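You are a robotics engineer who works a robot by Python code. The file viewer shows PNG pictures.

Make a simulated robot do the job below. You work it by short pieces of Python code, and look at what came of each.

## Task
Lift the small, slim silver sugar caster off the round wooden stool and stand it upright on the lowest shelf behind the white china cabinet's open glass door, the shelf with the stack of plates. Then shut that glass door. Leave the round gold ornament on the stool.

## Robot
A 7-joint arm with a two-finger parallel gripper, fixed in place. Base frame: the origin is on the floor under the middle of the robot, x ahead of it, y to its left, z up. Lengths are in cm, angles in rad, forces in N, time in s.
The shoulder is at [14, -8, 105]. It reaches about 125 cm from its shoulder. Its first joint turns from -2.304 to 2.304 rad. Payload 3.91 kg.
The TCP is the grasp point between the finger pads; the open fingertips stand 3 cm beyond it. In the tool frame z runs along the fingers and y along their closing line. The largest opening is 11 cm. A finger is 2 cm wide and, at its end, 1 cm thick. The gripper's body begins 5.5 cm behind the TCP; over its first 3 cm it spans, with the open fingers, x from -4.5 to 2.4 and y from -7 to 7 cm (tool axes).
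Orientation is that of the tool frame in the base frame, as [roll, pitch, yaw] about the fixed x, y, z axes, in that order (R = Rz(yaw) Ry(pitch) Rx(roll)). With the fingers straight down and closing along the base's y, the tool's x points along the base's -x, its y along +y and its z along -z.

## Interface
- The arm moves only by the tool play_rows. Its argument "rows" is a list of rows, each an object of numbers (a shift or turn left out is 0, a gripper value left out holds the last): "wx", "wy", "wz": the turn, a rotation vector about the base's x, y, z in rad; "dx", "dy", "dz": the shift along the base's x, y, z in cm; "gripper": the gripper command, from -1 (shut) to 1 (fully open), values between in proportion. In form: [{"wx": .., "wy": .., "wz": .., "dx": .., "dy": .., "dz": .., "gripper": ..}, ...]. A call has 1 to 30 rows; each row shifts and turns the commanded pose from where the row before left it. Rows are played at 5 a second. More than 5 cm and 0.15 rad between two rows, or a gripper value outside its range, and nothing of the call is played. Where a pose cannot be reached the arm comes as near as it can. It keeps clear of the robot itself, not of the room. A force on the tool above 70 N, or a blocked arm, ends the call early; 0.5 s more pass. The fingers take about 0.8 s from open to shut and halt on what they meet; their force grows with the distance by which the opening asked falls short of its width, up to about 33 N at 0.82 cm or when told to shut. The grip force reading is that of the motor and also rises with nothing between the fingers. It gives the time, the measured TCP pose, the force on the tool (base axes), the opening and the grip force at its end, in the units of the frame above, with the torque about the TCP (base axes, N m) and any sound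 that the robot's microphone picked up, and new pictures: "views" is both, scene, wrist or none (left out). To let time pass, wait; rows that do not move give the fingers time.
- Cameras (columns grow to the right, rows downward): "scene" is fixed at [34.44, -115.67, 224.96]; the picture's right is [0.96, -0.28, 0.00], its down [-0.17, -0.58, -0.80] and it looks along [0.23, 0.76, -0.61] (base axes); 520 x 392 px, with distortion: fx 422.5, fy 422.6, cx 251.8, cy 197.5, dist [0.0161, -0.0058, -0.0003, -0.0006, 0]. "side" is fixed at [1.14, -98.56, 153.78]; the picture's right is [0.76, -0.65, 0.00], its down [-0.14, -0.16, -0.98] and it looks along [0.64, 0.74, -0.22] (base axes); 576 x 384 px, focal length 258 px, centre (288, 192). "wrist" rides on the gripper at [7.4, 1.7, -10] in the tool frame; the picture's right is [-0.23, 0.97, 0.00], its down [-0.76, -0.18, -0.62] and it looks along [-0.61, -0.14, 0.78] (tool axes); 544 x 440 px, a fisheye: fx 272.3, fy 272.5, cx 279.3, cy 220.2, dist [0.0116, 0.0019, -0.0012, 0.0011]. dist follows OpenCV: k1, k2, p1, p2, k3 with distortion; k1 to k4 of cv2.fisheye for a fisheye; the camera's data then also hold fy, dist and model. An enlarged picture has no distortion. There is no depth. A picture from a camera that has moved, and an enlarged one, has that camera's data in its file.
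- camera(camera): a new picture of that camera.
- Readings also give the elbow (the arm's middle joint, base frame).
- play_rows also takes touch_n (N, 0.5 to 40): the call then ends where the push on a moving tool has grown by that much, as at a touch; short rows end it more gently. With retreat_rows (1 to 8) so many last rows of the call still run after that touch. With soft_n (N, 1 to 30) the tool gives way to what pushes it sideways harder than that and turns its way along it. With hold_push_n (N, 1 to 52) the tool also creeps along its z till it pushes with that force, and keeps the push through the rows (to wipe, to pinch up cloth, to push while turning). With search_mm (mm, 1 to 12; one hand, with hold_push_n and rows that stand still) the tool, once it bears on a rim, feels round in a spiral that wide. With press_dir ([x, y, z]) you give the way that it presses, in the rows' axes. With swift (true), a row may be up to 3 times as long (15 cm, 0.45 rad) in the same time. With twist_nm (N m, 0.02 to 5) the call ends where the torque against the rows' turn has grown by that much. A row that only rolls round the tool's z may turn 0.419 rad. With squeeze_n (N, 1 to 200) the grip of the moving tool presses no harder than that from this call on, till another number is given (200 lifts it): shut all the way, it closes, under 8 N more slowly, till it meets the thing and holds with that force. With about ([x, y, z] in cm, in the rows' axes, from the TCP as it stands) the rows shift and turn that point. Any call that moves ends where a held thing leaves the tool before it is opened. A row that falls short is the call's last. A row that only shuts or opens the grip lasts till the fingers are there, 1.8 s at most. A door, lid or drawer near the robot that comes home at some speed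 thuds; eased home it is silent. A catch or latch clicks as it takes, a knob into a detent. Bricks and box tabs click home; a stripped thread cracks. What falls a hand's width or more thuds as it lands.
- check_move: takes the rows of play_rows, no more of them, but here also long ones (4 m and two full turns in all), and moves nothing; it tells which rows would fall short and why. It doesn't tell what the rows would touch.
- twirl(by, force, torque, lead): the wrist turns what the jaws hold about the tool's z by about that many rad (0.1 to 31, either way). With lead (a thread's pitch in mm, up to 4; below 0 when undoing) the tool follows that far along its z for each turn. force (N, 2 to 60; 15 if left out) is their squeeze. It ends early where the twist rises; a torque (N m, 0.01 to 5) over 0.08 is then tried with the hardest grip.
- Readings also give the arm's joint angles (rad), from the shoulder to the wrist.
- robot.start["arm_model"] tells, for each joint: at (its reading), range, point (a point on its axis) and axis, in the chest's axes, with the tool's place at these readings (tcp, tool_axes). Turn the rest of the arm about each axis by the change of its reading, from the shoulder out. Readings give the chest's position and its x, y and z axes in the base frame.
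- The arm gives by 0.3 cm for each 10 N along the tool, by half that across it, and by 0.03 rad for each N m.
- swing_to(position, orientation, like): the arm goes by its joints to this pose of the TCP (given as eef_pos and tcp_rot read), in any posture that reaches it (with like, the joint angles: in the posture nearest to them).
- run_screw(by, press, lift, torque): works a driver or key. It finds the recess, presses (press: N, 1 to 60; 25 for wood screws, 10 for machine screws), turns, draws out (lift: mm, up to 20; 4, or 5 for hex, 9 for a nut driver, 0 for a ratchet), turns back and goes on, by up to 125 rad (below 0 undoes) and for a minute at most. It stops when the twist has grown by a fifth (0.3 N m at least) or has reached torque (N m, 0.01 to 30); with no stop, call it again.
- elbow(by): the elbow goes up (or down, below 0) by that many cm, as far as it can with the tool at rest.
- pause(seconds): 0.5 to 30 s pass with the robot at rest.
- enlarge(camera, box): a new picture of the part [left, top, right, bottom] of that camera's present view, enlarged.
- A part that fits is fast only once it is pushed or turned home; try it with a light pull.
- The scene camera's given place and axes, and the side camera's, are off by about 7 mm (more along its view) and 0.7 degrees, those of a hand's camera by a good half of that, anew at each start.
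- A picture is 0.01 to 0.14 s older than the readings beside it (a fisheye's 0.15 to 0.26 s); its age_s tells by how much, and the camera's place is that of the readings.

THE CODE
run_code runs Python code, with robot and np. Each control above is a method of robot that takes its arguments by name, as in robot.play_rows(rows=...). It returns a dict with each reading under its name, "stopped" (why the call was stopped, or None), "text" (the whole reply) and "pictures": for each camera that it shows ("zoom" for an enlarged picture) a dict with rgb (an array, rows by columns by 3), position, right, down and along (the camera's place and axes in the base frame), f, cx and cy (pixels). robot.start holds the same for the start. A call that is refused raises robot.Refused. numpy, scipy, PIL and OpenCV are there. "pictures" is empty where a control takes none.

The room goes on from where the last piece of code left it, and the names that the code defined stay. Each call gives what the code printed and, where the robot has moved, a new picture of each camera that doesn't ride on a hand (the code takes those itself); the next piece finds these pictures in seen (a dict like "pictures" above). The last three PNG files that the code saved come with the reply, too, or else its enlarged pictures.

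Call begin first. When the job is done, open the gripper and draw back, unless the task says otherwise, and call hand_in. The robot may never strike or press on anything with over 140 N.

Request:
begin()

```text
The code runs in /workdir/runs/start0.
time: 0.0
eef_pos: [82.58, -13.44, 135.99]
tcp_rot: [-3.14, -0.001, -3.141]
contact_force: [-0.1, 0.2, -0.9]
torque: [0.02, -0.01, 0.0]
width: 11.0
gripper_force: 0.0
joint angles: [0.08, 0.255, -0.014, 1.395, 0.009, 1.489, -0.094]
elbow: [31.72, -9.45, 156.19]
chest position: [14.54, 0.66, 105.21]
chest axes: [[1.0, 0.0, -0.0048], [0.0, 1.0, -0.0053], [0.0048, 0.0053, 1.0]]
at 0 s; pictures: scene, side
```

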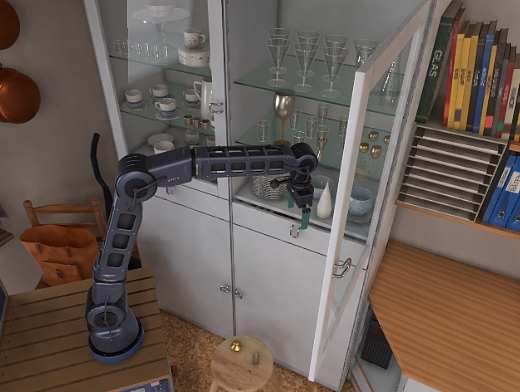

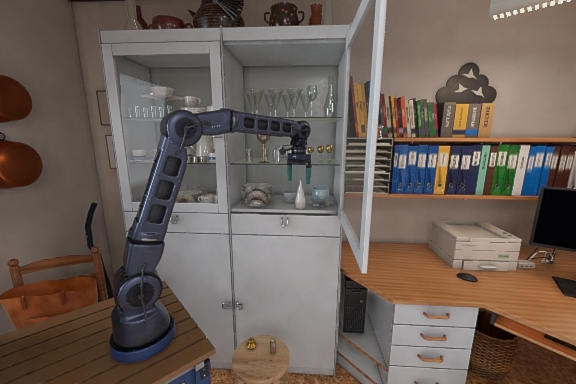

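```python
import json
from PIL import Image
s=robot.start
print(s.keys())
for k,v in s.items():
    if k not in('pictures',): print(k, v)
for k,p in s['pictures'].items():
    print(k,{a:(b if a!='rgb' else b.shape) for a,b in p.items()})
def save(p,name,scale=1):
    im=Image.fromarray(p['rgb'].astype(np.uint8))
    if scale!=1: im=im.resize((int(im.width*scale),int(im.height*scale)),Image.LANCZOS)
    im.save(name)
z1=robot.enlarge(camera='scene',box=[200,320,290,390])
z2=robot.enlarge(camera='side',box=[220,320,310,384])
w=robot.camera(camera='wrist')
save(z1['pictures']['zoom'],'z1.png');save(z2['pictures']['zoom'],'z2.png');save(w['pictures']['wrist'],'w.png',1.5)
for z in (z1,z2,w):
  for k,p in z['pictures'].items():
    print(k,{a:(b if a!='rgb' else b.shape) for a,b in p.items()})
```

```text
dict_keys(['stopped', 'text', 'time', 'eef_pos', 'tcp_rot', 'contact_force', 'torque', 'width', 'gripper_force', 'joint angles', 'elbow', 'chest position', 'chest axes', 'pictures', 'arm_model'])
stopped None
text time: 0.0
eef_pos: [82.58, -13.44, 135.99]
tcp_rot: [-3.14, -0.001, -3.141]
contact_force: [-0.1, 0.2, -0.9]
torque: [0.02, -0.01, 0.0]
width: 11.0
gripper_force: 0.0
joint angles: [0.08, 0.255, -0.014, 1.395, 0.009, 1.489, -0.094]
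elbow: [31.72, -9.45, 156.19]
chest position: [14.54, 0.66, 105.21]
chest axes: [[1.0, 0.0, -0.0048], [0.0, 1.0, -0.0053], [0.0048, 0.0053, 1.0]]
time 0.0
eef_pos [82.58, -13.44, 135.99]
tcp_rot [-3.14, -0.001, -3.141]
contact_force [-0.1, 0.2, -0.9]
torque [0.02, -0.01, 0.0]
width 11.0
gripper_force 0.0
joint angles [0.08, 0.255, -0.014, 1.395, 0.009, 1.489, -0.094]
elbow [31.72, -9.45, 156.19]
chest position [14.54, 0.66, 105.21]
chest axes [[1.0, 0.0, -0.0048], [0.0, 1.0, -0.0053], [0.0048, 0.0053, 1.0]]
arm_model {'at': [0.08029, 0.25464, -0.01361, 1.39417, 0.00803, 1.48946, -0.09407], 'range': [[-2.25147, 2.25147], [-1.46608, 2.05949], [-2.56563, 2.56563], [0.03491, 2.56563], [-2.86234, 2.86234], [-2.00713, 2.00713], [-3.00197, 3.00197]], 'point': [[-0.42, -8.46, -17.24], [-0.5, -8.55, -0.24], [3.5, -8.96, 15.48], [17.12, -10.32, 51.05], [33.31, -11.85, 54.32], [67.02, -15.0, 51.82], [67.08, -14.94, 44.82]], 'axis': [[0.0048, 0.0053, -1.0], [0.0802, 0.9968, 0.0056], [0.2464, -0.0253, 0.9688], [0.0934, 0.9956, 0.0023], [0.9929, -0.093, -0.0736], [0.094, 0.9955, 0.0103], [0.0087, 0.0095, -0.9999]], 'slides': [False, False, False, False, False, False, False], 'tcp': [67.19, -14.81, 31.32], 'tool_axes': [[-1.0, 0.0001, -0.0087], [0.0, 1.0, 0.0095], [0.0087, 0.0095, -0.9999]]}
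scene {'position': array([  34.44, -115.67,  224.96]), 'right': array([ 0.9588, -0.2842,  0.    ]), 'down': array([-0.1723, -0.5813, -0.7952]), 'along': array([ 0.226 ,  0.7624, -0.6064]), 'f': 422.5, 'cx': 251.8, 'cy': 197.5, 'fy': 422.6, 'dist': array([ 0.0161, -0.0058, -0.0003, -0.0006,  0.    ]), 'model': 'radial', 'age_s': 0.018, 'rgb': (392, 520, 3)}
wrist {'position': array([ 75.11, -11.61, 146.17]), 'right': array([ 0.2293,  0.9733, -0.0014]), 'down': array([ 0.7615, -0.1785,  0.623 ]), 'along': array([ 0.6062, -0.144 , -0.7823]), 'f': 272.3, 'cx': 279.3, 'cy': 220.2, 'fy': 272.5, 'dist': array([ 0.0116,  0.0019, -0.0012,  0.0011]), 'model': 'fisheye', 'age_s': 0.194, 'rgb': (440, 544, 3)}
side {'position': array([  1.14, -98.56, 153.78]), 'right': array([ 0.7561, -0.6544,  0.    ]), 'down': array([-0.1417, -0.1638, -0.9763]), 'along': array([ 0.6389,  0.7382, -0.2166]), 'f': 257.6, 'cx': 288.0, 'cy': 192.0, 'age_s': 0.014, 'rgb': (384, 576, 3)}
zoom {'position': array([  34.44, -115.67,  224.96]), 'right': array([ 0.9588, -0.2842,  0.    ]), 'down': array([-0.1723, -0.5813, -0.7952]), 'along': array([ 0.226 ,  0.7624, -0.6064]), 'f': 2375.8, 'cx': 297.9, 'cy': -687.8, 'age_s': 0.018, 'rgb': (392, 520, 3)}
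zoom {'position': array([  1.14, -98.56, 153.78]), 'right': array([ 0.7561, -0.6544,  0.    ]), 'down': array([-0.1417, -0.1638, -0.9763]), 'along': array([ 0.6389,  0.7382, -0.2166]), 'f': 1545.5, 'cx': 426.0, 'cy': -768.0, 'age_s': 0.014, 'rgb': (384, 576, 3)}
wrist {'position': array([ 75.11, -11.61, 146.17]), 'right': array([ 0.2293,  0.9733, -0.0014]), 'down': array([ 0.7615, -0.1785,  0.623 ]), 'along': array([ 0.6062, -0.144 , -0.7823]), 'f': 272.3, 'cx': 279.3, 'cy': 220.2, 'fy': 272.5, 'dist': array([ 0.0116,  0.0019, -0.0012,  0.0011]), 'model': 'fisheye', 'age_s': 0.194, 'rgb': (440, 544, 3)}
at 0 s; pictures: z1.png, z2.png, w.png
```

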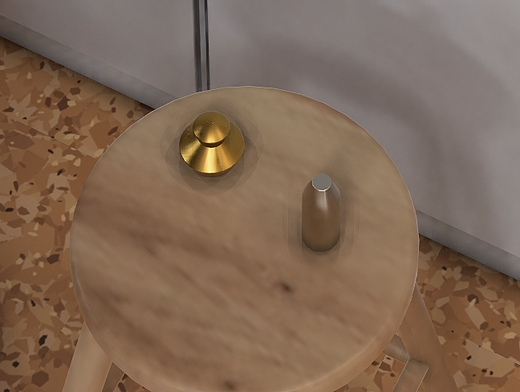

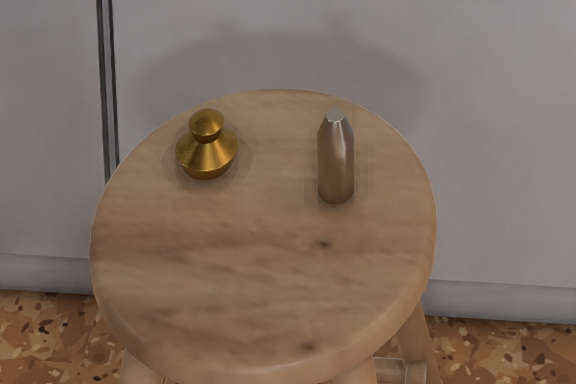

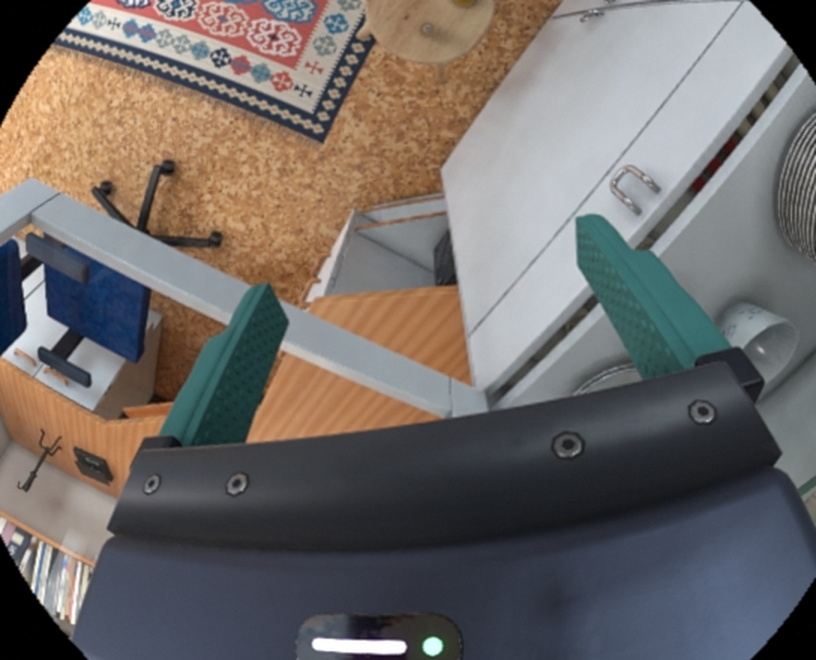

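```python
Z={}
Z['stool_scene']=z1['pictures']['zoom'];Z['stool_side']=z2['pictures']['zoom'];Z['w0']=w['pictures']['wrist']
Z['shelf_scene']=robot.enlarge(camera='scene',box=[220,130,400,265])['pictures']['zoom']
Z['shelf_side']=robot.enlarge(camera='side',box=[215,140,380,250])['pictures']['zoom']
Z['door_scene']=robot.enlarge(camera='scene',box=[240,220,460,390])['pictures']['zoom']
save(Z['shelf_scene'],'a.png',2);save(Z['shelf_side'],'b.png',2);save(Z['door_scene'],'c.png',2)
```

```text
at 0 s; pictures: a.png, b.png, c.png
```

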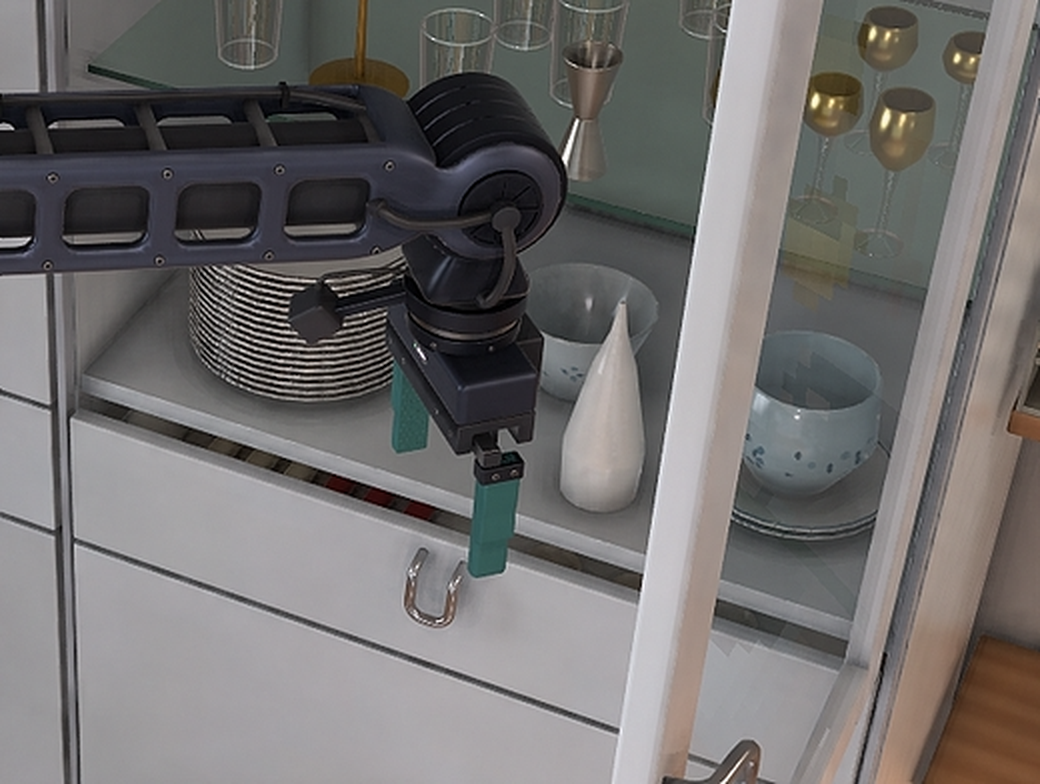

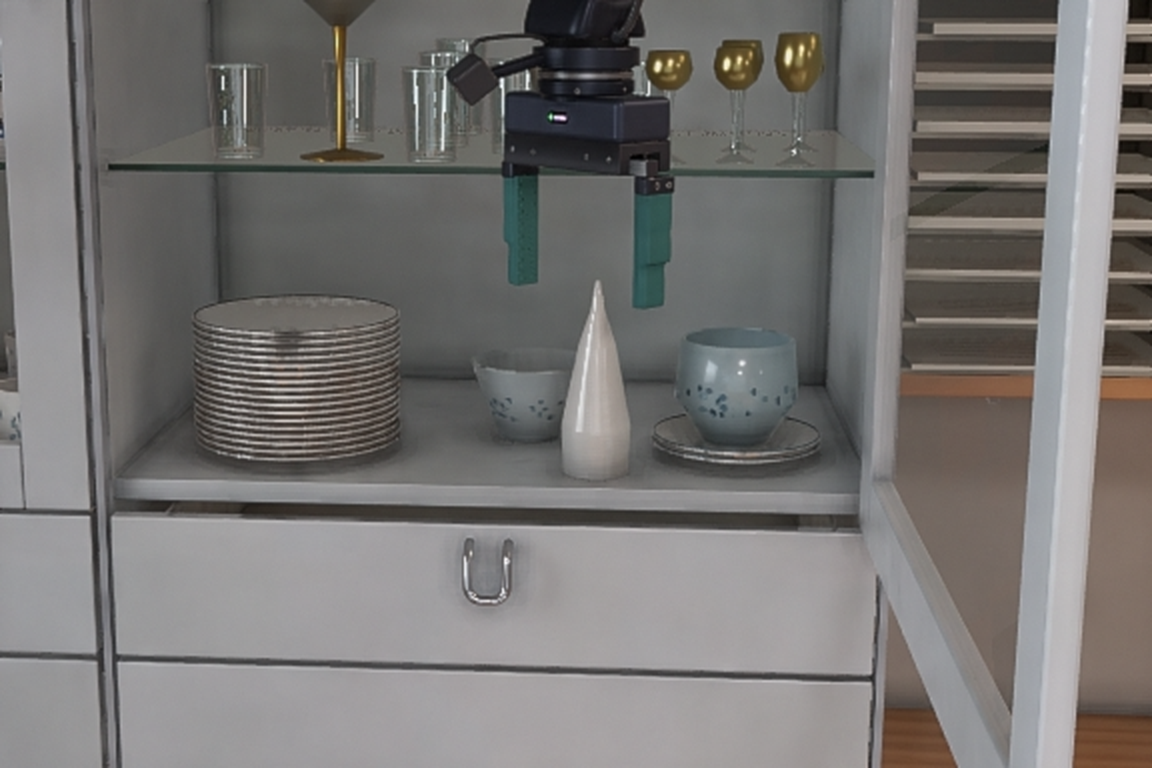

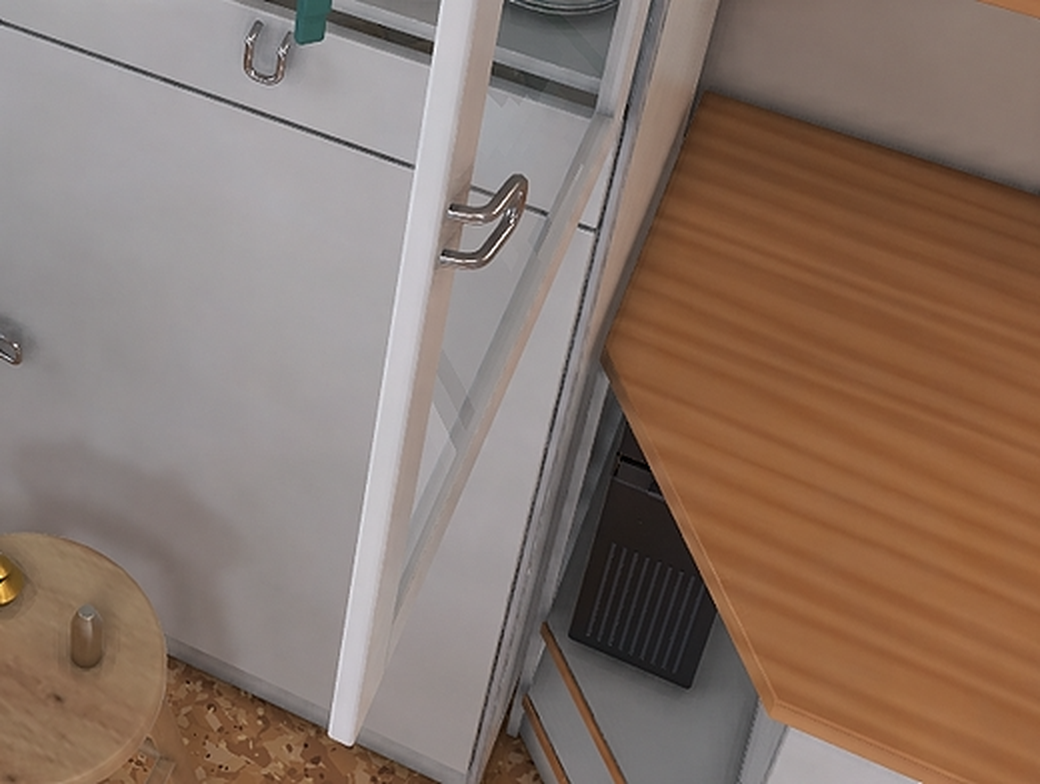

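```python
import cv2
from scipy.spatial.transform import Rotation as Rot
np.set_printoptions(precision=2,suppress=True,linewidth=150)
def ray(p,u,v,sc=1):
    u=(u+0.5)/sc-0.5; v=(v+0.5)/sc-0.5
    K=np.array([[p['f'],0,p['cx']],[0,p.get('fy',p['f']),p['cy']],[0,0,1.]])
    pt=np.array([[[u,v]]],float)
    m=p.get('model')
    if m=='fisheye':
        x=(u-p['cx'])/p['f']; y=(v-p['cy'])/p['fy']; td=np.hypot(x,y); k=p['dist']; t=td
        for _ in range(20): t=td/(1+k[0]*t**2+k[1]*t**4+k[2]*t**6+k[3]*t**8)
        c=np.array([np.sin(t)*x/td,np.sin(t)*y/td,np.cos(t)])
    elif m=='radial':
        n=cv2.undistortPoints(pt,K,np.array(p['dist']))[0,0]; c=np.array([n[0],n[1],1])
    else: c=np.array([(u-p['cx'])/p['f'],(v-p['cy'])/p['f'],1])
    d=c[0]*p['right']+c[1]*p['down']+c[2]*p['along']
    return np.array(p['position'],float),d/np.linalg.norm(d)
def proj(p,X,sc=1):
    d=np.array(X,float)-p['position']; c=np.array([d@p['right'],d@p['down'],d@p['along']])
    m=p.get('model')
    if m=='fisheye':
        r=np.hypot(c[0],c[1]); t=np.arctan2(r,c[2]);k=p['dist']; td=t*(1+k[0]*t**2+k[1]*t**4+k[2]*t**6+k[3]*t**8)
        uv=np.array([p['f']*td*c[0]/r+p['cx'],p['fy']*td*c[1]/r+p['cy']])
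    elif m=='radial':
        K=np.array([[p['f'],0,p['cx']],[0,p.get('fy',p['f']),p['cy']],[0,0,1.]])
        uv=cv2.projectPoints(c[None],np.zeros(3),np.zeros(3),K,np.array(p['dist']))[0][0,0]
    else: uv=np.array([p['f']*c[0]/c[2]+p['cx'],p['f']*c[1]/c[2]+p['cy']])
    return (uv+0.5)*sc-0.5
def tri(*rays):
    A=np.zeros((3,3));b=np.zeros(3)
    for o,d in rays:
        M=np.eye(3)-np.outer(d,d);A+=M;b+=M@o
    X=np.linalg.solve(A,b)
    return X,np.array([np.linalg.norm(np.cross(X-o,d)) for o,d in rays])
def onz(r,z):
    o,d=r; return o+d*(z-o[2])/d[2]
S0=s['pictures']
print('caster top',tri(ray(Z['stool_scene'],321,182),ray(Z['stool_side'],335,115)))
print('caster top 3',tri(ray(Z['stool_scene'],321,182),ray(Z['stool_side'],335,115),ray(Z['w0'],427,28,1.5)))
print('caster base',tri(ray(Z['stool_scene'],321,238),ray(Z['stool_side'],336,193)))
print('gold top',tri(ray(Z['stool_scene'],211,124),ray(Z['stool_side'],206,119)))
a,b=Z['shelf_scene'],Z['shelf_side']
print('vase tip',tri(ray(a,624,298,2),ray(b,598,281,2)))
print('vase base',tri(ray(a,600,488,2),ray(b,596,470,2)))
print('shelf FL',tri(ray(a,84,374,2),ray(b,117,479,2)))
print('glass FL',tri(ray(a,89,66,2),ray(b,109,166,2)))
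print('drawer TL',tri(ray(a,75,417,2),ray(b,112,516,2)))
print('drawer BL',tri(ray(a,76,541,2),ray(b,117,657,2)))
print('drawer handle L',tri(ray(a,422,552,2),ray(b,469,542,2)))
print('finger L tip',tri(ray(a,408,450,2),ray(b,523,283,2)))
print('finger R tip',tri(ray(a,487,574,2),ray(b,648,306,2)))
print('door bottom',tri(ray(Z['door_scene'],341,741,2),ray(S0['side'],364,273)))
print('door top',tri(ray(S0['scene'],361,70),ray(S0['side'],381,0)))
```

```text
caster top (array([ 67.  , -11.47,  54.56]), array([0.38, 0.38]))
caster top 3 (array([68.86, -8.78, 50.89]), array([1.17, 0.76, 0.78]))
caster base (array([ 66.93, -11.65,  47.  ]), array([0.46, 0.46]))
gold top (array([60.35, -2.05, 51.7 ]), array([0.32, 0.32]))
vase tip (array([102.45,   7.44, 128.28]), array([0.03, 0.03]))
vase base (array([101.95,   6.68, 112.25]), array([0.16, 0.16]))
shelf FL (array([ 69.61,  29.86, 112.61]), array([0.04, 0.04]))
glass FL (array([ 71.27,  31.95, 138.03]), array([0.15, 0.15]))
drawer TL (array([ 68.29,  28.26, 110.03]), array([0.1, 0.1]))
drawer BL (array([67.85, 27.69, 98.13]), array([0.15, 0.15]))
drawer handle L (array([ 88.85,   7.65, 108.51]), array([0.12, 0.12]))
finger L tip (array([ 80.02,  -8.97, 132.77]), array([0.16, 0.16]))
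finger R tip (array([ 80.3 , -20.67, 132.78]), array([0.27, 0.27]))
door bottom (array([ 68.76, -58.3 , 110.39]), array([0.53, 0.53]))
door top (array([ 77.72, -48.92, 194.5 ]), array([2.75, 2.75]))
at 0 s; pictures: none, as the robot has not moved
```

```python
AM=s['arm_model']; CP=np.array(s['chest position']); CA=np.array(s['chest axes']).T
def fk(q):
    pts=[np.array(p,float) for p in AM['point']]; ax=[np.array(a,float)/np.linalg.norm(a) for a in AM['axis']]
    tcp=np.array(AM['tcp'],float); T=np.array(AM['tool_axes'],float).T
    for i in range(7):
        R=Rot.from_rotvec(ax[i]*(q[i]-AM['at'][i])).as_matrix(); c=pts[i]
        for j in range(i+1,7): pts[j]=c+R@(pts[j]-c); ax[j]=R@ax[j]
        tcp=c+R@(tcp-c); T=R@T
    return [CP+CA@p for p in pts],CP+CA@tcp,CA@T
print(fk(s['joint angles']))
last=s
def Rof(r): return Rot.from_euler('xyz',r['tcp_rot']).as_matrix()
def toolR(yaw,tilt,roll=0):
    # tilt: degrees below the horizontal; roll 0: camera on the underside
    y=np.radians(yaw);t=np.radians(tilt)
    z=np.array([np.cos(t)*np.cos(y),np.cos(t)*np.sin(y),-np.sin(t)]); yy=np.array([-np.sin(y),np.cos(y),0]); x=np.cross(yy,z)
    return np.array([x,yy,z]).T@Rot.from_euler('z',roll,degrees=True).as_matrix()
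def mkrows(p0,R0,p1,R1,step=3.0,astep=0.1,g=None):
    dp=np.array(p1,float)-p0; w=Rot.from_matrix(R1@R0.T).as_rotvec()
    n=int(max(1,np.ceil(np.linalg.norm(dp)/step),np.ceil(np.linalg.norm(w)/astep)))
    r=dict(dx=dp[0]/n,dy=dp[1]/n,dz=dp[2]/n,wx=w[0]/n,wy=w[1]/n,wz=w[2]/n)
    r={k:float(v) for k,v in r.items()}
    if g is not None: r['gripper']=g
    return [dict(r) for _ in range(n)]
def show(r):
    print({k:r[k] for k in('time','eef_pos','tcp_rot','contact_force','torque','width','gripper_force','joint angles','elbow','stopped') if k in r})
    for l in r['text'].split('\n'):
        if not l.startswith(('time','eef_pos','tcp_rot','contact_force','torque:','width','gripper_force','joint angles','elbow','chest')): print('  >',l)
def play(rows,quiet=False,**kw):
    global last
    for i in range(0,len(rows),30):
        last=robot.play_rows(rows=rows[i:i+30],**kw)
        if last['stopped']: break
    if not quiet or last['stopped']: show(last)
    return last
def goto(p,R=None,step=3.0,astep=0.1,g=None,**kw):
    R0=Rof(last); R=R0 if R is None else R
    return play(mkrows(np.array(last['eef_pos']),R0,p,R,step,astep,g),**kw)
def chk(p,R=None):
    R0=Rof(last); R=R0 if R is None else R
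    print(robot.check_move(rows=mkrows(np.array(last['eef_pos']),R0,p,R,10,0.3))['text'])
print('table corner',tri(ray(S0['scene'],149,267),ray(S0['side'],157,268)), tri(ray(S0['scene'],170,375),ray(S0['side'],214,350)))
chk([70,-10,128],toolR(47,45))
```

```text
([array([14.04, -7.89, 88.02]), array([ 14.04,  -7.89, 105.02]), array([ 18.12,  -8.22, 120.72]), array([ 31.92,  -9.39, 156.23]), array([ 48.13, -10.9 , 159.41]), array([ 81.83, -14.07, 156.72]), array([ 81.85, -14.04, 149.72])], array([ 81.89, -13.97, 136.22]), array([[-1.  ,  0.  ,  0.  ],
       [ 0.  ,  1.  ,  0.01],
       [-0.  ,  0.01, -1.  ]]))
table corner (array([26.48, 13.84, 97.  ]), array([2.18, 2.18])) (array([ 29.48, -29.88,  85.35]), array([0.56, 0.56]))
every row is in reach
at 0 s; pictures: scene, side
```

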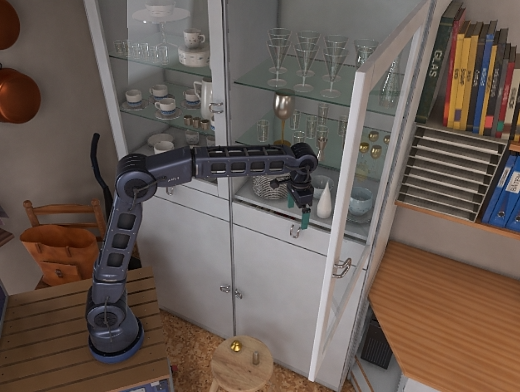

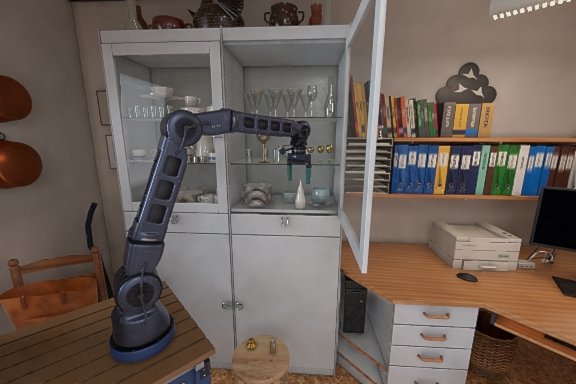

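```python
RG=toolR(47,45)
goto([72,-8,130],RG)
robot.pause(seconds=0.5)
W={}
def wshot(name,sc=2,rot=True):
    p=robot.camera(camera='wrist')['pictures']['wrist']; W[name]=p
    save(p,name+'.png',sc); return p
wshot('w1')
```

```text
{'time': 3.6, 'eef_pos': [71.83, -8.01, 130.2], 'tcp_rot': [3.141, 0.782, -2.32], 'contact_force': [0.2, -0.4, 0.7], 'torque': [0.02, -0.01, 0.0], 'width': 11.0, 'gripper_force': 0.1, 'joint angles': [0.202, -0.07, -0.031, 2.025, 0.866, 0.941, -1.501], 'elbow': [14.58, -8.24, 159.11], 'stopped': None}
  > joints allow a turn about the tool's z of: [4.363, -1.396]
at 4 s; pictures: scene, side, w1.png
```

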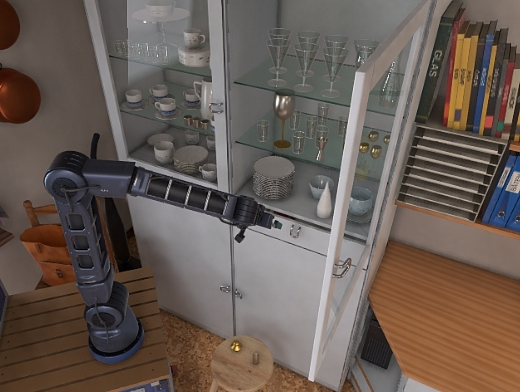

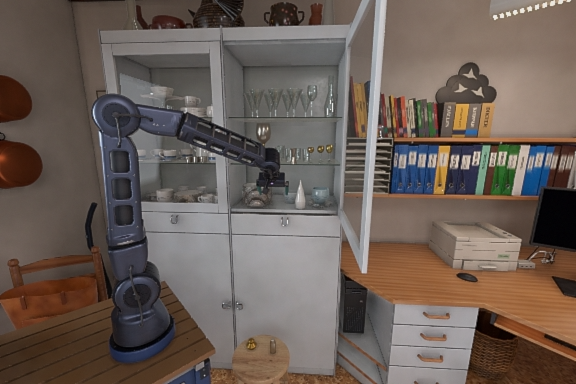

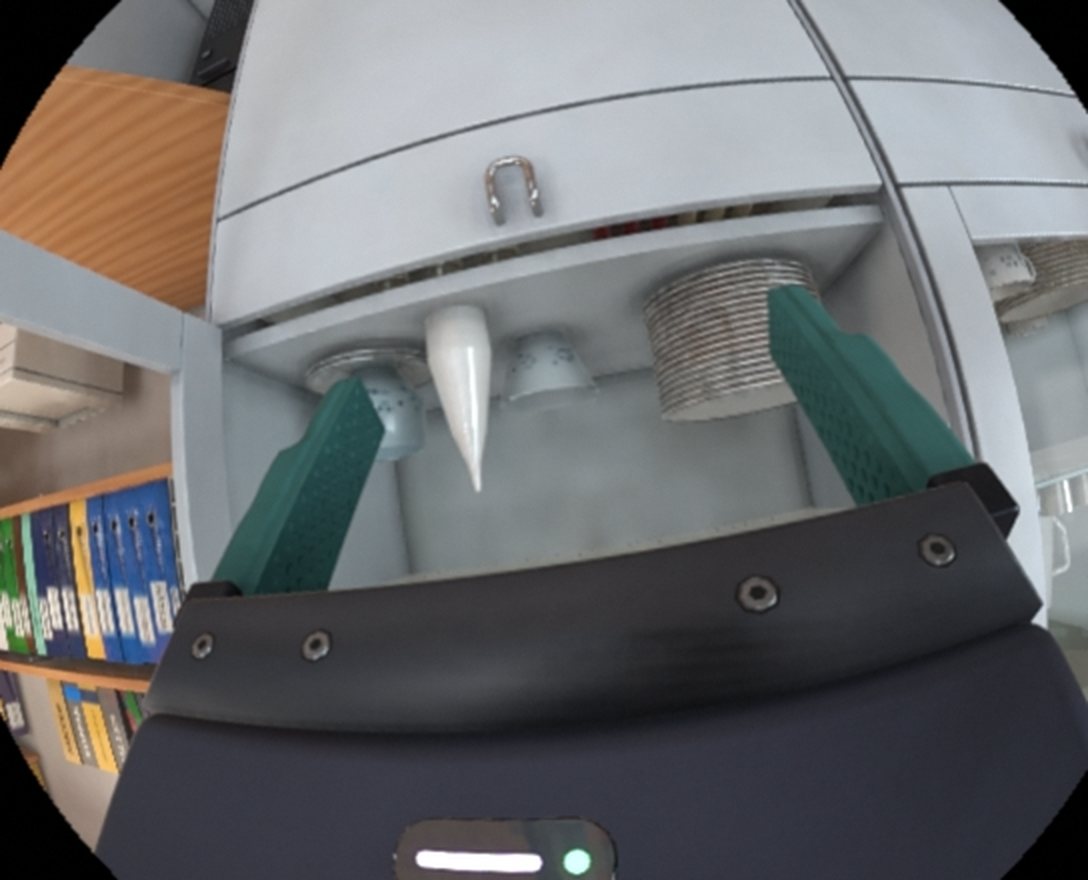

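```python
Z['shelf_scene2']=robot.enlarge(camera='scene',box=[220,130,400,265])['pictures']['zoom']
save(Z['shelf_scene2'],'a.png',2)
goto([70,6,131],RG); robot.pause(seconds=0.5); wshot('w2')
goto([86,-4,126],RG); robot.pause(seconds=0.5); wshot('w3')
```

```text
{'time': 5.6, 'eef_pos': [69.85, 5.92, 130.95], 'tcp_rot': [3.138, 0.788, -2.323], 'contact_force': [-0.3, -0.5, 0.5], 'torque': [-0.04, 0.0, -0.02], 'width': 11.0, 'gripper_force': 0.0, 'joint angles': [0.08, -0.136, 0.12, 2.073, 0.838, 0.766, -1.271], 'elbow': [11.24, -7.24, 159.36], 'stopped': None}
  > joints allow a turn about the tool's z of: [4.363, -1.745]
{'time': 8.9, 'eef_pos': [86.21, -3.97, 126.22], 'tcp_rot': [3.136, 0.788, -2.323], 'contact_force': [0.6, 0.1, 0.1], 'torque': [0.01, -0.01, -0.02], 'width': 11.0, 'gripper_force': 0.0, 'joint angles': [0.159, 0.194, 0.047, 1.803, 0.883, 0.829, -1.452], 'elbow': [28.44, -10.34, 157.34], 'stopped': None}
  > joints allow a turn about the tool's z of: [4.538, -1.571]
at 9 s; pictures: scene, side, a.png, w2.png, w3.png
```

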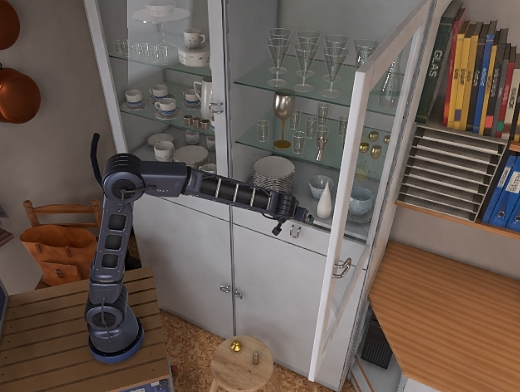

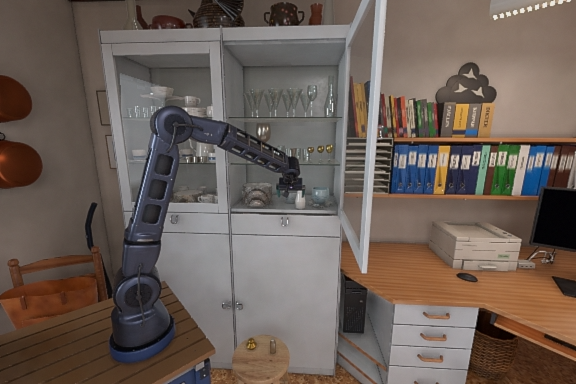

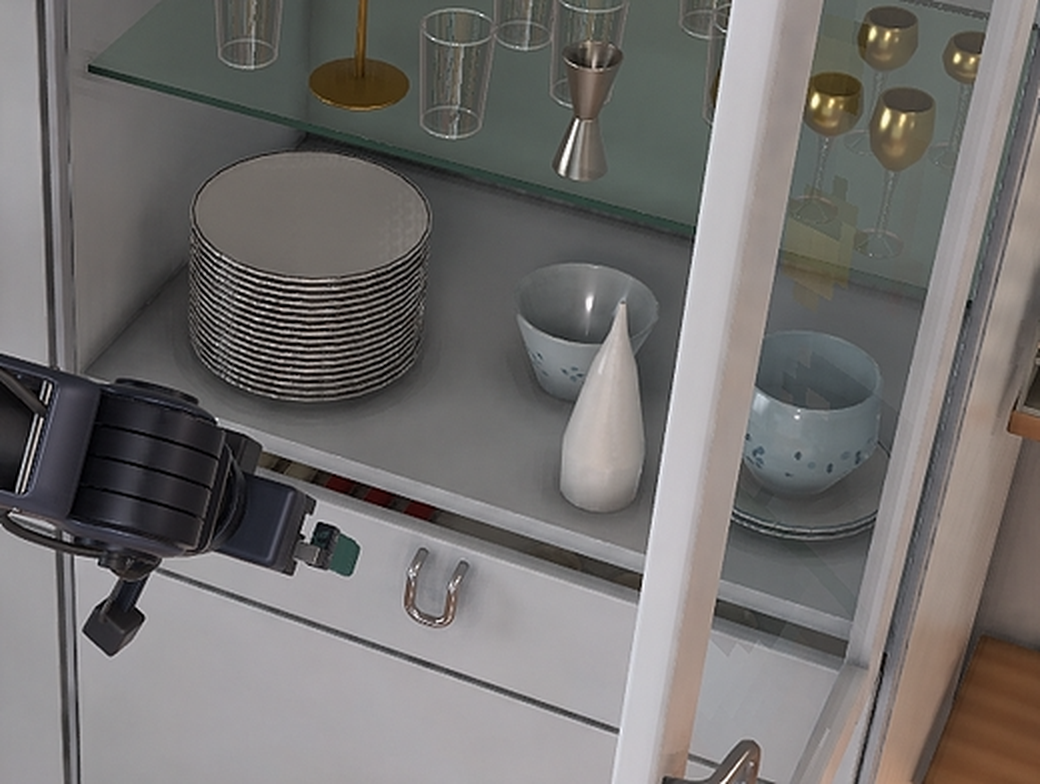

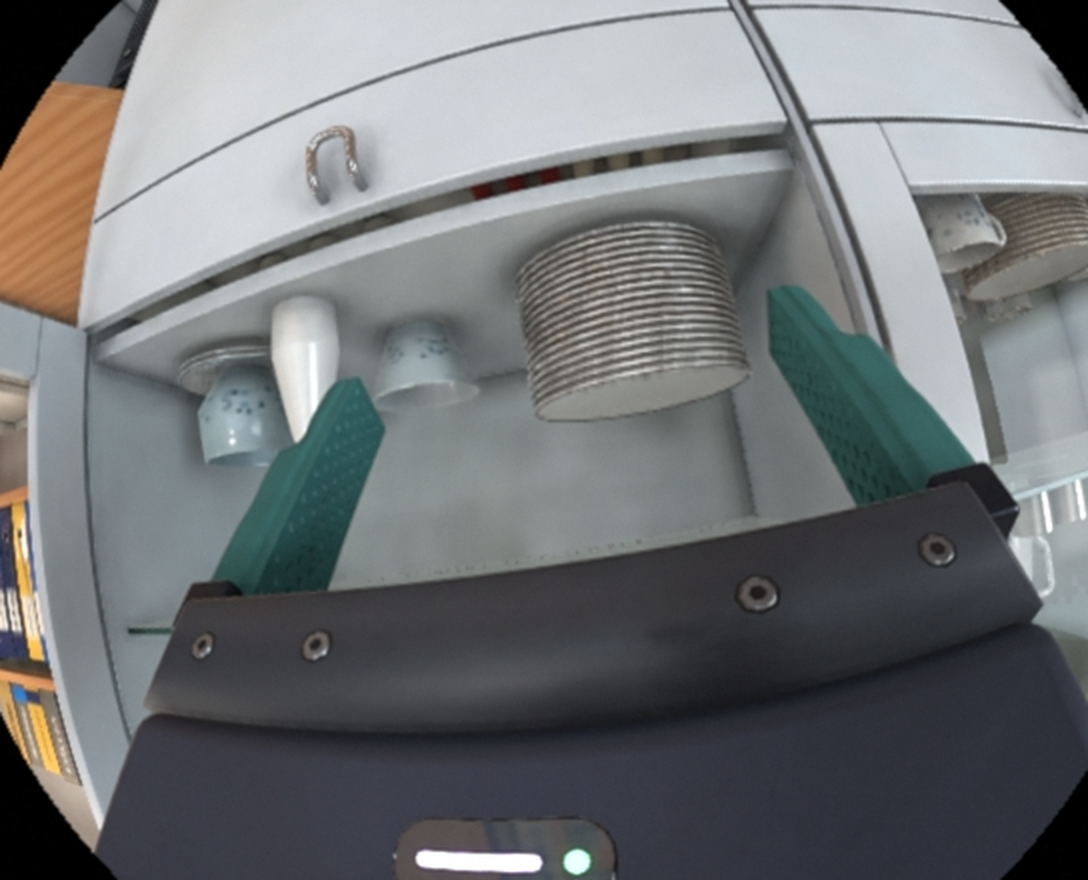

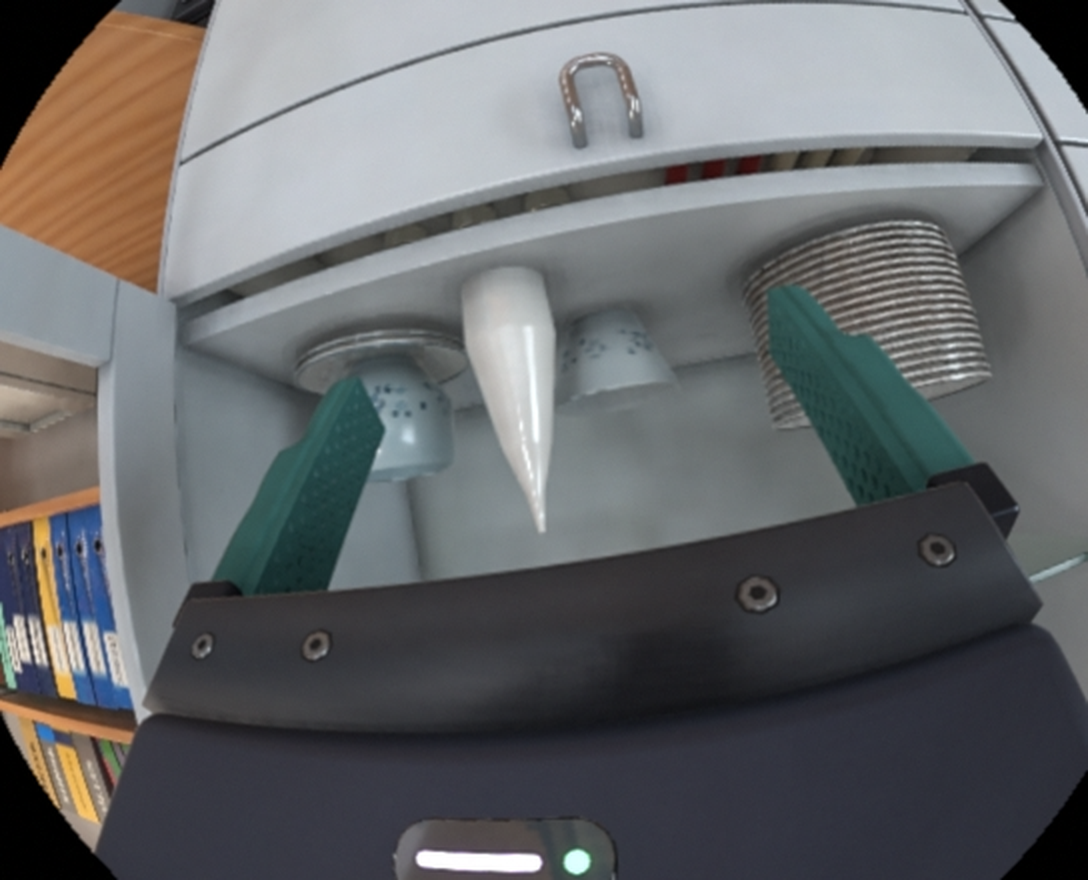

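```python
def T(*obs): 
    return tri(*[ray(W[n],u,v,2) for n,u,v in obs])
obs={
'vase tip':[('w1',478,491),('w3',542,532)],
'shelf FL':[('w1',884,222),('w2',793,168),('w3',1043,183)],
'shelf FR':[('w1',229,358),('w2',97,362),('w3',185,344)],
'drawer TL':[('w1',880,185),('w2',785,121),('w3',1041,135)],
'drawer BL':[('w1',832,78),('w2',730,9),('w3',966,12)],
'drawer BR':[('w1',219,219),('w2',95,222),('w3',181,163)],
'drawer TR':[('w1',222,324),('w2',87,328),('w3',174,299)],
'handle L':[('w1',538,212),('w2',362,187),('w3',636,133)],
'handle R':[('w1',499,220),('w2',323,198),('w3',579,143)],
'door joint bottom':[('w1',184,315),('w2',42,318),('w3',119,281)],
'door glass corner':[('w1',180,371),('w2',35,378),('w3',108,361)],
'ldoor joint':[('w1',950,187),('w2',879,124)],
'ldoor glass corner':[('w1',972,240),('w2',912,187)],
}
P={}
for k,o in obs.items():
    P[k],e=T(*o); print(k,P[k],e)
```

```text
vase tip [105.08   8.67 129.23] [0.01 0.01]
shelf FL [ 71.67  31.98 112.79] [0.21 0.14 0.26]
shelf FR [116.12 -11.82 113.05] [0.11 0.24 0.28]
drawer TL [ 70.36  30.33 110.08] [0.24 0.14 0.35]
drawer BL [70.29 30.37 97.75] [0.23 0.21 0.23]
drawer BR [114.47 -13.59  98.22] [0.16 0.28 0.14]
drawer TR [113.87 -12.73 110.45] [0.15 0.2  0.22]
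handle L [ 91.21   9.23 108.81] [0.14 0.18 0.15]
handle R [ 93.53   7.01 108.66] [0.12 0.07 0.09]
door joint bottom [109.7  -16.46 111.2 ] [0.06 0.09 0.14]
door glass corner [109.86 -16.71 116.39] [0.06 0.26 0.27]
ldoor joint [ 64.84  34.03 111.61] [0.15 0.15]
ldoor glass corner [ 64.8   35.43 116.37] [0.06 0.06]
at 9 s; pictures: none, as the robot has not moved
```

```python
from scipy.optimize import least_squares
YAW=45.4
U=np.array([np.sin(np.radians(YAW)),-np.cos(np.radians(YAW)),0]);N=np.array([np.cos(np.radians(YAW)),np.sin(np.radians(YAW)),0]);EZ=np.array([0,0,1.])
def un(p): return np.array([p@U,p@N,p[2]])
def xy(u,n,z): return u*U+n*N+z*EZ
for k in P: print(k,un(P[k]))
def adj(p,x):
    q=dict(p);R=Rot.from_rotvec(x[:3]).as_matrix()
    for k in('right','down','along'): q[k]=R@p[k]
    q['position']=p['position']+x[3:]; return q
fl=np.array([82.58,-13.44+6,133]);fr=np.array([82.58,-13.44-6,133])
oa=[(P['vase tip'],624,298),(P['shelf FL'],84,374),(P['drawer TL'],75,417),(P['drawer BL'],76,541),(P['handle L'],422,552),(P['handle R'],463,565),(fl,408,450),(fr,487,574)]
ob=[(P['vase tip'],598,281),(P['shelf FL'],117,479),(P['drawer TL'],112,516),(P['drawer BL'],117,657),(P['handle L'],469,542),(P['handle R'],508,543),(fl,523,283),(fr,648,306),(P['shelf FR'],859,494),(P['drawer BR'],872,679)]
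def fit(p,o):
    f=lambda x: np.concatenate([np.concatenate([(proj(adj(p,x),X,2)-[u,v])/4 for X,u,v in o]),x[:3]/0.01,x[3:]/0.7])
    r=least_squares(f,np.zeros(6),x_scale=[.01]*3+[1]*3); print(r.x*[57,57,57,1,1,1],r.fun*4); return r.x
XA={'scene':fit(a,oa),'side':fit(b,ob)}
A=lambda p: adj(p,XA['scene']); B=lambda p: adj(p,XA['side'])
a2=A(Z['shelf_scene2']); b2=B(b)
print('plate top',un(tri(ray(a2,311,213,2),ray(b2,296,314,2))[0]))
zt=tri(ray(a2,311,213,2),ray(b2,296,314,2))[0][2]
for uv in [(192,213),(431,215),(311,277),(311,152)]: print(un(onz(ray(a2,*uv,2),zt)))
print('bowl',un(tri(ray(a2,587,304,2),ray(b2,527,360,2))[0]))
print('glass FL',un(tri(ray(a2,89,66,2),ray(b2,109,166,2))[0]))
print('caster top',tri(ray(A(Z['stool_scene']),321,182),ray(B(Z['stool_side']),335,115)))
print('caster top 3',tri(ray(A(Z['stool_scene']),321,182),ray(B(Z['stool_side']),335,115),ray(Z['w0'],427,28,1.5)))
print('caster base',tri(ray(A(Z['stool_scene']),321,238),ray(B(Z['stool_side']),336,193)))
print('gold top',tri(ray(A(Z['stool_scene']),211,124),ray(B(Z['stool_side']),206,119)))
X=tri(ray(A(Z['door_scene']),341,741,2),ray(B(S0['side']),364,273));print('door bottom',X,un(X[0]))
```

```text
vase tip [ 68.74  79.96 129.23]
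shelf FL [ 28.58  73.09 112.79]
shelf FR [ 90.98  73.12 113.05]
drawer TL [ 28.8   71.   110.08]
drawer BL [28.72 70.98 97.75]
drawer BR [91.05 70.7  98.22]
drawer TR [ 90.02  70.89 110.45]
handle L [ 58.46  70.62 108.81]
handle R [ 61.67  70.66 108.66]
door joint bottom [ 89.67  65.31 111.2 ]
door glass corner [ 89.96  65.24 116.39]
ldoor joint [ 22.27  69.76 111.61]
ldoor glass corner [ 21.26  70.73 116.37]
[ 0.3  -0.34 -0.19  0.59 -0.3   0.75] [ 5.13 -1.54 -1.74  1.74 -2.93  1.75 -1.32 -1.17 -1.28  0.04 -1.54  1.79  4.01 -1.49 -0.15 -1.51  2.13 -2.4  -1.35  3.38 -1.74  4.31]
[ 0.28 -0.53 -0.1   0.23 -0.62 -0.32] [ 0.96 -3.03 -2.79 -0.23 -0.79  1.17 -0.61  0.9  -1.17 -0.46 -0.87  0.93  2.48  3.24  1.46  4.01  9.21 -2.51 -7.28 -4.76  1.99 -3.75 -0.73  1.32
 -3.57 -1.86]
plate top [ 41.89  85.45 124.76]
[ 33.86  81.18 124.76]
[ 50.01  89.55 124.76]
[ 45.57  77.66 124.76]
[ 38.01  93.51 124.76]
bowl [ 62.29  91.36 119.6 ]
glass FL [ 28.42  75.64 138.71]
caster top (array([69.64, -9.55, 53.26]), array([0.08, 0.08]))
caster top 3 (array([69.85, -8.99, 52.61]), array([0.21, 0.18, 0.2 ]))
caster base (array([69.62, -9.71, 45.57]), array([0.15, 0.15]))
gold top (array([62.97,  0.21, 50.16]), array([0.04, 0.04]))
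door bottom (array([ 70.77, -57.7 , 110.14]), array([0.21, 0.21])) [ 90.9    8.61 110.14]
at 9 s; pictures: none, as the robot has not moved
```

```python
RG=toolR(YAW,45)
goto([72,-14,124],RG,quiet=True)
chk([62,-17,62],RG)
goto([66,-16,90],RG)
print(fk(last['joint angles'])[0])
```

```text
every row is in reach
{'time': 15.7, 'eef_pos': [66.13, -16.12, 89.88], 'tcp_rot': [3.141, 0.791, -2.347], 'contact_force': [0.1, 0.0, -0.1], 'torque': [0.0, 0.02, 0.02], 'width': 11.0, 'gripper_force': 0.0, 'joint angles': [0.4, 0.468, -0.035, 2.414, 1.655, 0.757, -2.773], 'elbow': [40.31, -19.43, 151.2], 'stopped': None}
  > joints allow a turn about the tool's z of: [5.76, -0.175]
[array([14.04, -7.89, 88.02]), array([ 14.04,  -7.89, 105.02]), array([ 20.78, -10.74, 119.5 ]), array([ 40.1 , -19.08, 151.28]), array([ 47.65, -22.81, 136.98]), array([ 55.37, -26.93, 104.18]), array([ 58.87, -23.35,  99.29])]
at 16 s; pictures: scene, side
```

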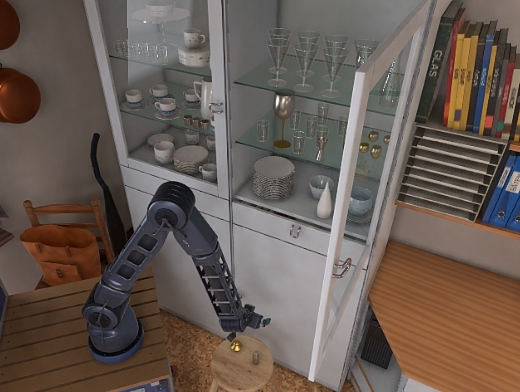

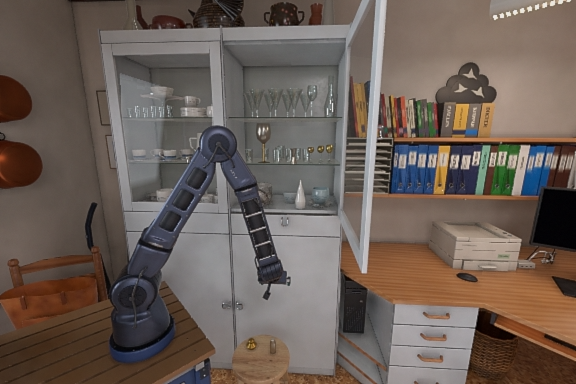

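```python
LIM=np.array(AM['range'])
def ik(p,R,q0,w3=0.3,q3=None):
    q0=np.array(q0,float); q3=q0[2] if q3 is None else q3
    def f(q):
        pts,t,Tm=fk(q)
        return np.concatenate([(t-p)/10,Rot.from_matrix(Tm@R.T).as_rotvec()*3,[w3*(q[2]-q3)],0.003*(q-q0)])
    r=least_squares(f,q0); return r.x,np.linalg.norm(r.fun[:6])
q=last['joint angles']
for yaw in (45,55,65):
  for z in (70,50):
    qq,e=ik(np.array([70,-9,z]),toolR(yaw,45),q); print(yaw,z,qq,round(e,3),fk(qq)[0][3])
```

```text
45 70 [ 0.21  0.91 -0.04  2.29  2.16  0.84 -3.19] 0.0 [ 58.51 -17.52 134.58]
45 50 [ 0.21  1.32 -0.04  2.04  2.27  0.94 -3.34] 0.0 [ 66.36 -18.95 114.19]
55 70 [ 0.23  0.92 -0.03  2.24  1.93  0.82 -3.14] 0.0 [ 58.35 -18.57 134.46]
55 50 [ 0.23  1.31 -0.03  2.    2.07  0.89 -3.33] 0.0 [ 66.04 -20.18 114.43]
65 70 [ 0.25  0.92 -0.03  2.19  1.7   0.81 -3.09] 0.0 [ 58.35 -19.18 134.23]
65 50 [ 0.24  1.31 -0.03  1.95  1.86  0.85 -3.29] 0.0 [ 65.85 -20.88 114.57]
at 16 s; pictures: none, as the robot has not moved
```

```python
q=np.array(last['joint angles']); like=q.copy(); like[4]-=np.pi; like[5]*=-1; like[6]+=np.pi
for p in ([70,-9,50],xy(58,80,118),xy(58,50,122)):
    qq,e=ik(np.array(p),RG,like); print(qq,round(e,3))
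last=robot.swing_to(position=[66,-16,90],orientation=[float(v) for v in Rot.from_matrix(RG).as_euler('xyz')],like=[float(v) for v in like]); show(last)
```

```text
[ 0.21  1.32 -0.04  2.04 -0.88 -0.94 -0.2 ] 0.0
[-0.21  0.46 -0.04  1.58 -2.28 -0.58  1.92] 0.0
[ 0.11  0.06 -0.03  2.06 -2.16 -0.76  1.55] 0.0
{'time': 21.4, 'eef_pos': [65.94, -15.97, 90.14], 'tcp_rot': [-3.14, 0.786, -2.353], 'contact_force': [-0.5, -0.2, -1.3], 'torque': [-0.01, 0.03, -0.01], 'width': 11.0, 'gripper_force': 0.1, 'joint angles': [0.41, 0.461, -0.019, 2.417, -1.484, -0.742, 0.372], 'elbow': [39.48, -19.27, 151.31], 'stopped': None}
at 21 s; pictures: scene, side
```

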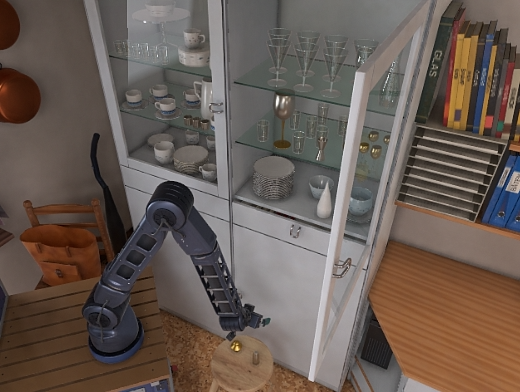

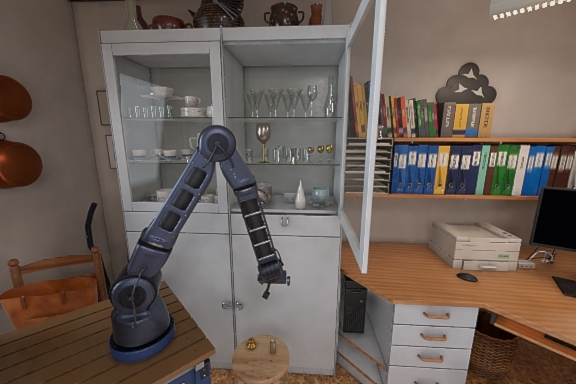

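```python
C0=np.array([69.85,-9.0,50])
goto(C0-6*N+4*U+14*EZ,RG); robot.pause(seconds=0.5); wshot('c1')
goto(C0-7*N-2*U+7*EZ,RG,step=2); robot.pause(seconds=0.5); wshot('c2')
```

```text
{'time': 23.7, 'eef_pos': [68.51, -16.04, 63.82], 'tcp_rot': [3.141, 0.785, -2.343], 'contact_force': [-0.1, -0.1, 0.0], 'torque': [0.04, -0.03, 0.0], 'width': 11.0, 'gripper_force': 0.0, 'joint angles': [0.374, 1.044, -0.031, 2.21, -1.103, -0.862, -0.124], 'elbow': [59.85, -25.96, 128.29], 'stopped': None}
  > joints allow a turn about the tool's z of: [6.283, -3.84]
{'time': 25.6, 'eef_pos': [63.44, -12.59, 57.06], 'tcp_rot': [-3.139, 0.785, -2.353], 'contact_force': [-0.4, 0.3, 0.1], 'torque': [0.01, -0.01, 0.01], 'width': 11.0, 'gripper_force': 0.0, 'joint angles': [0.346, 1.197, -0.026, 2.238, -0.942, -0.962, -0.316], 'elbow': [62.67, -25.54, 120.56], 'stopped': None}
  > joints allow a turn about the tool's z of: [6.109, -3.84]
at 26 s; pictures: scene, side, c1.png, c2.png
```

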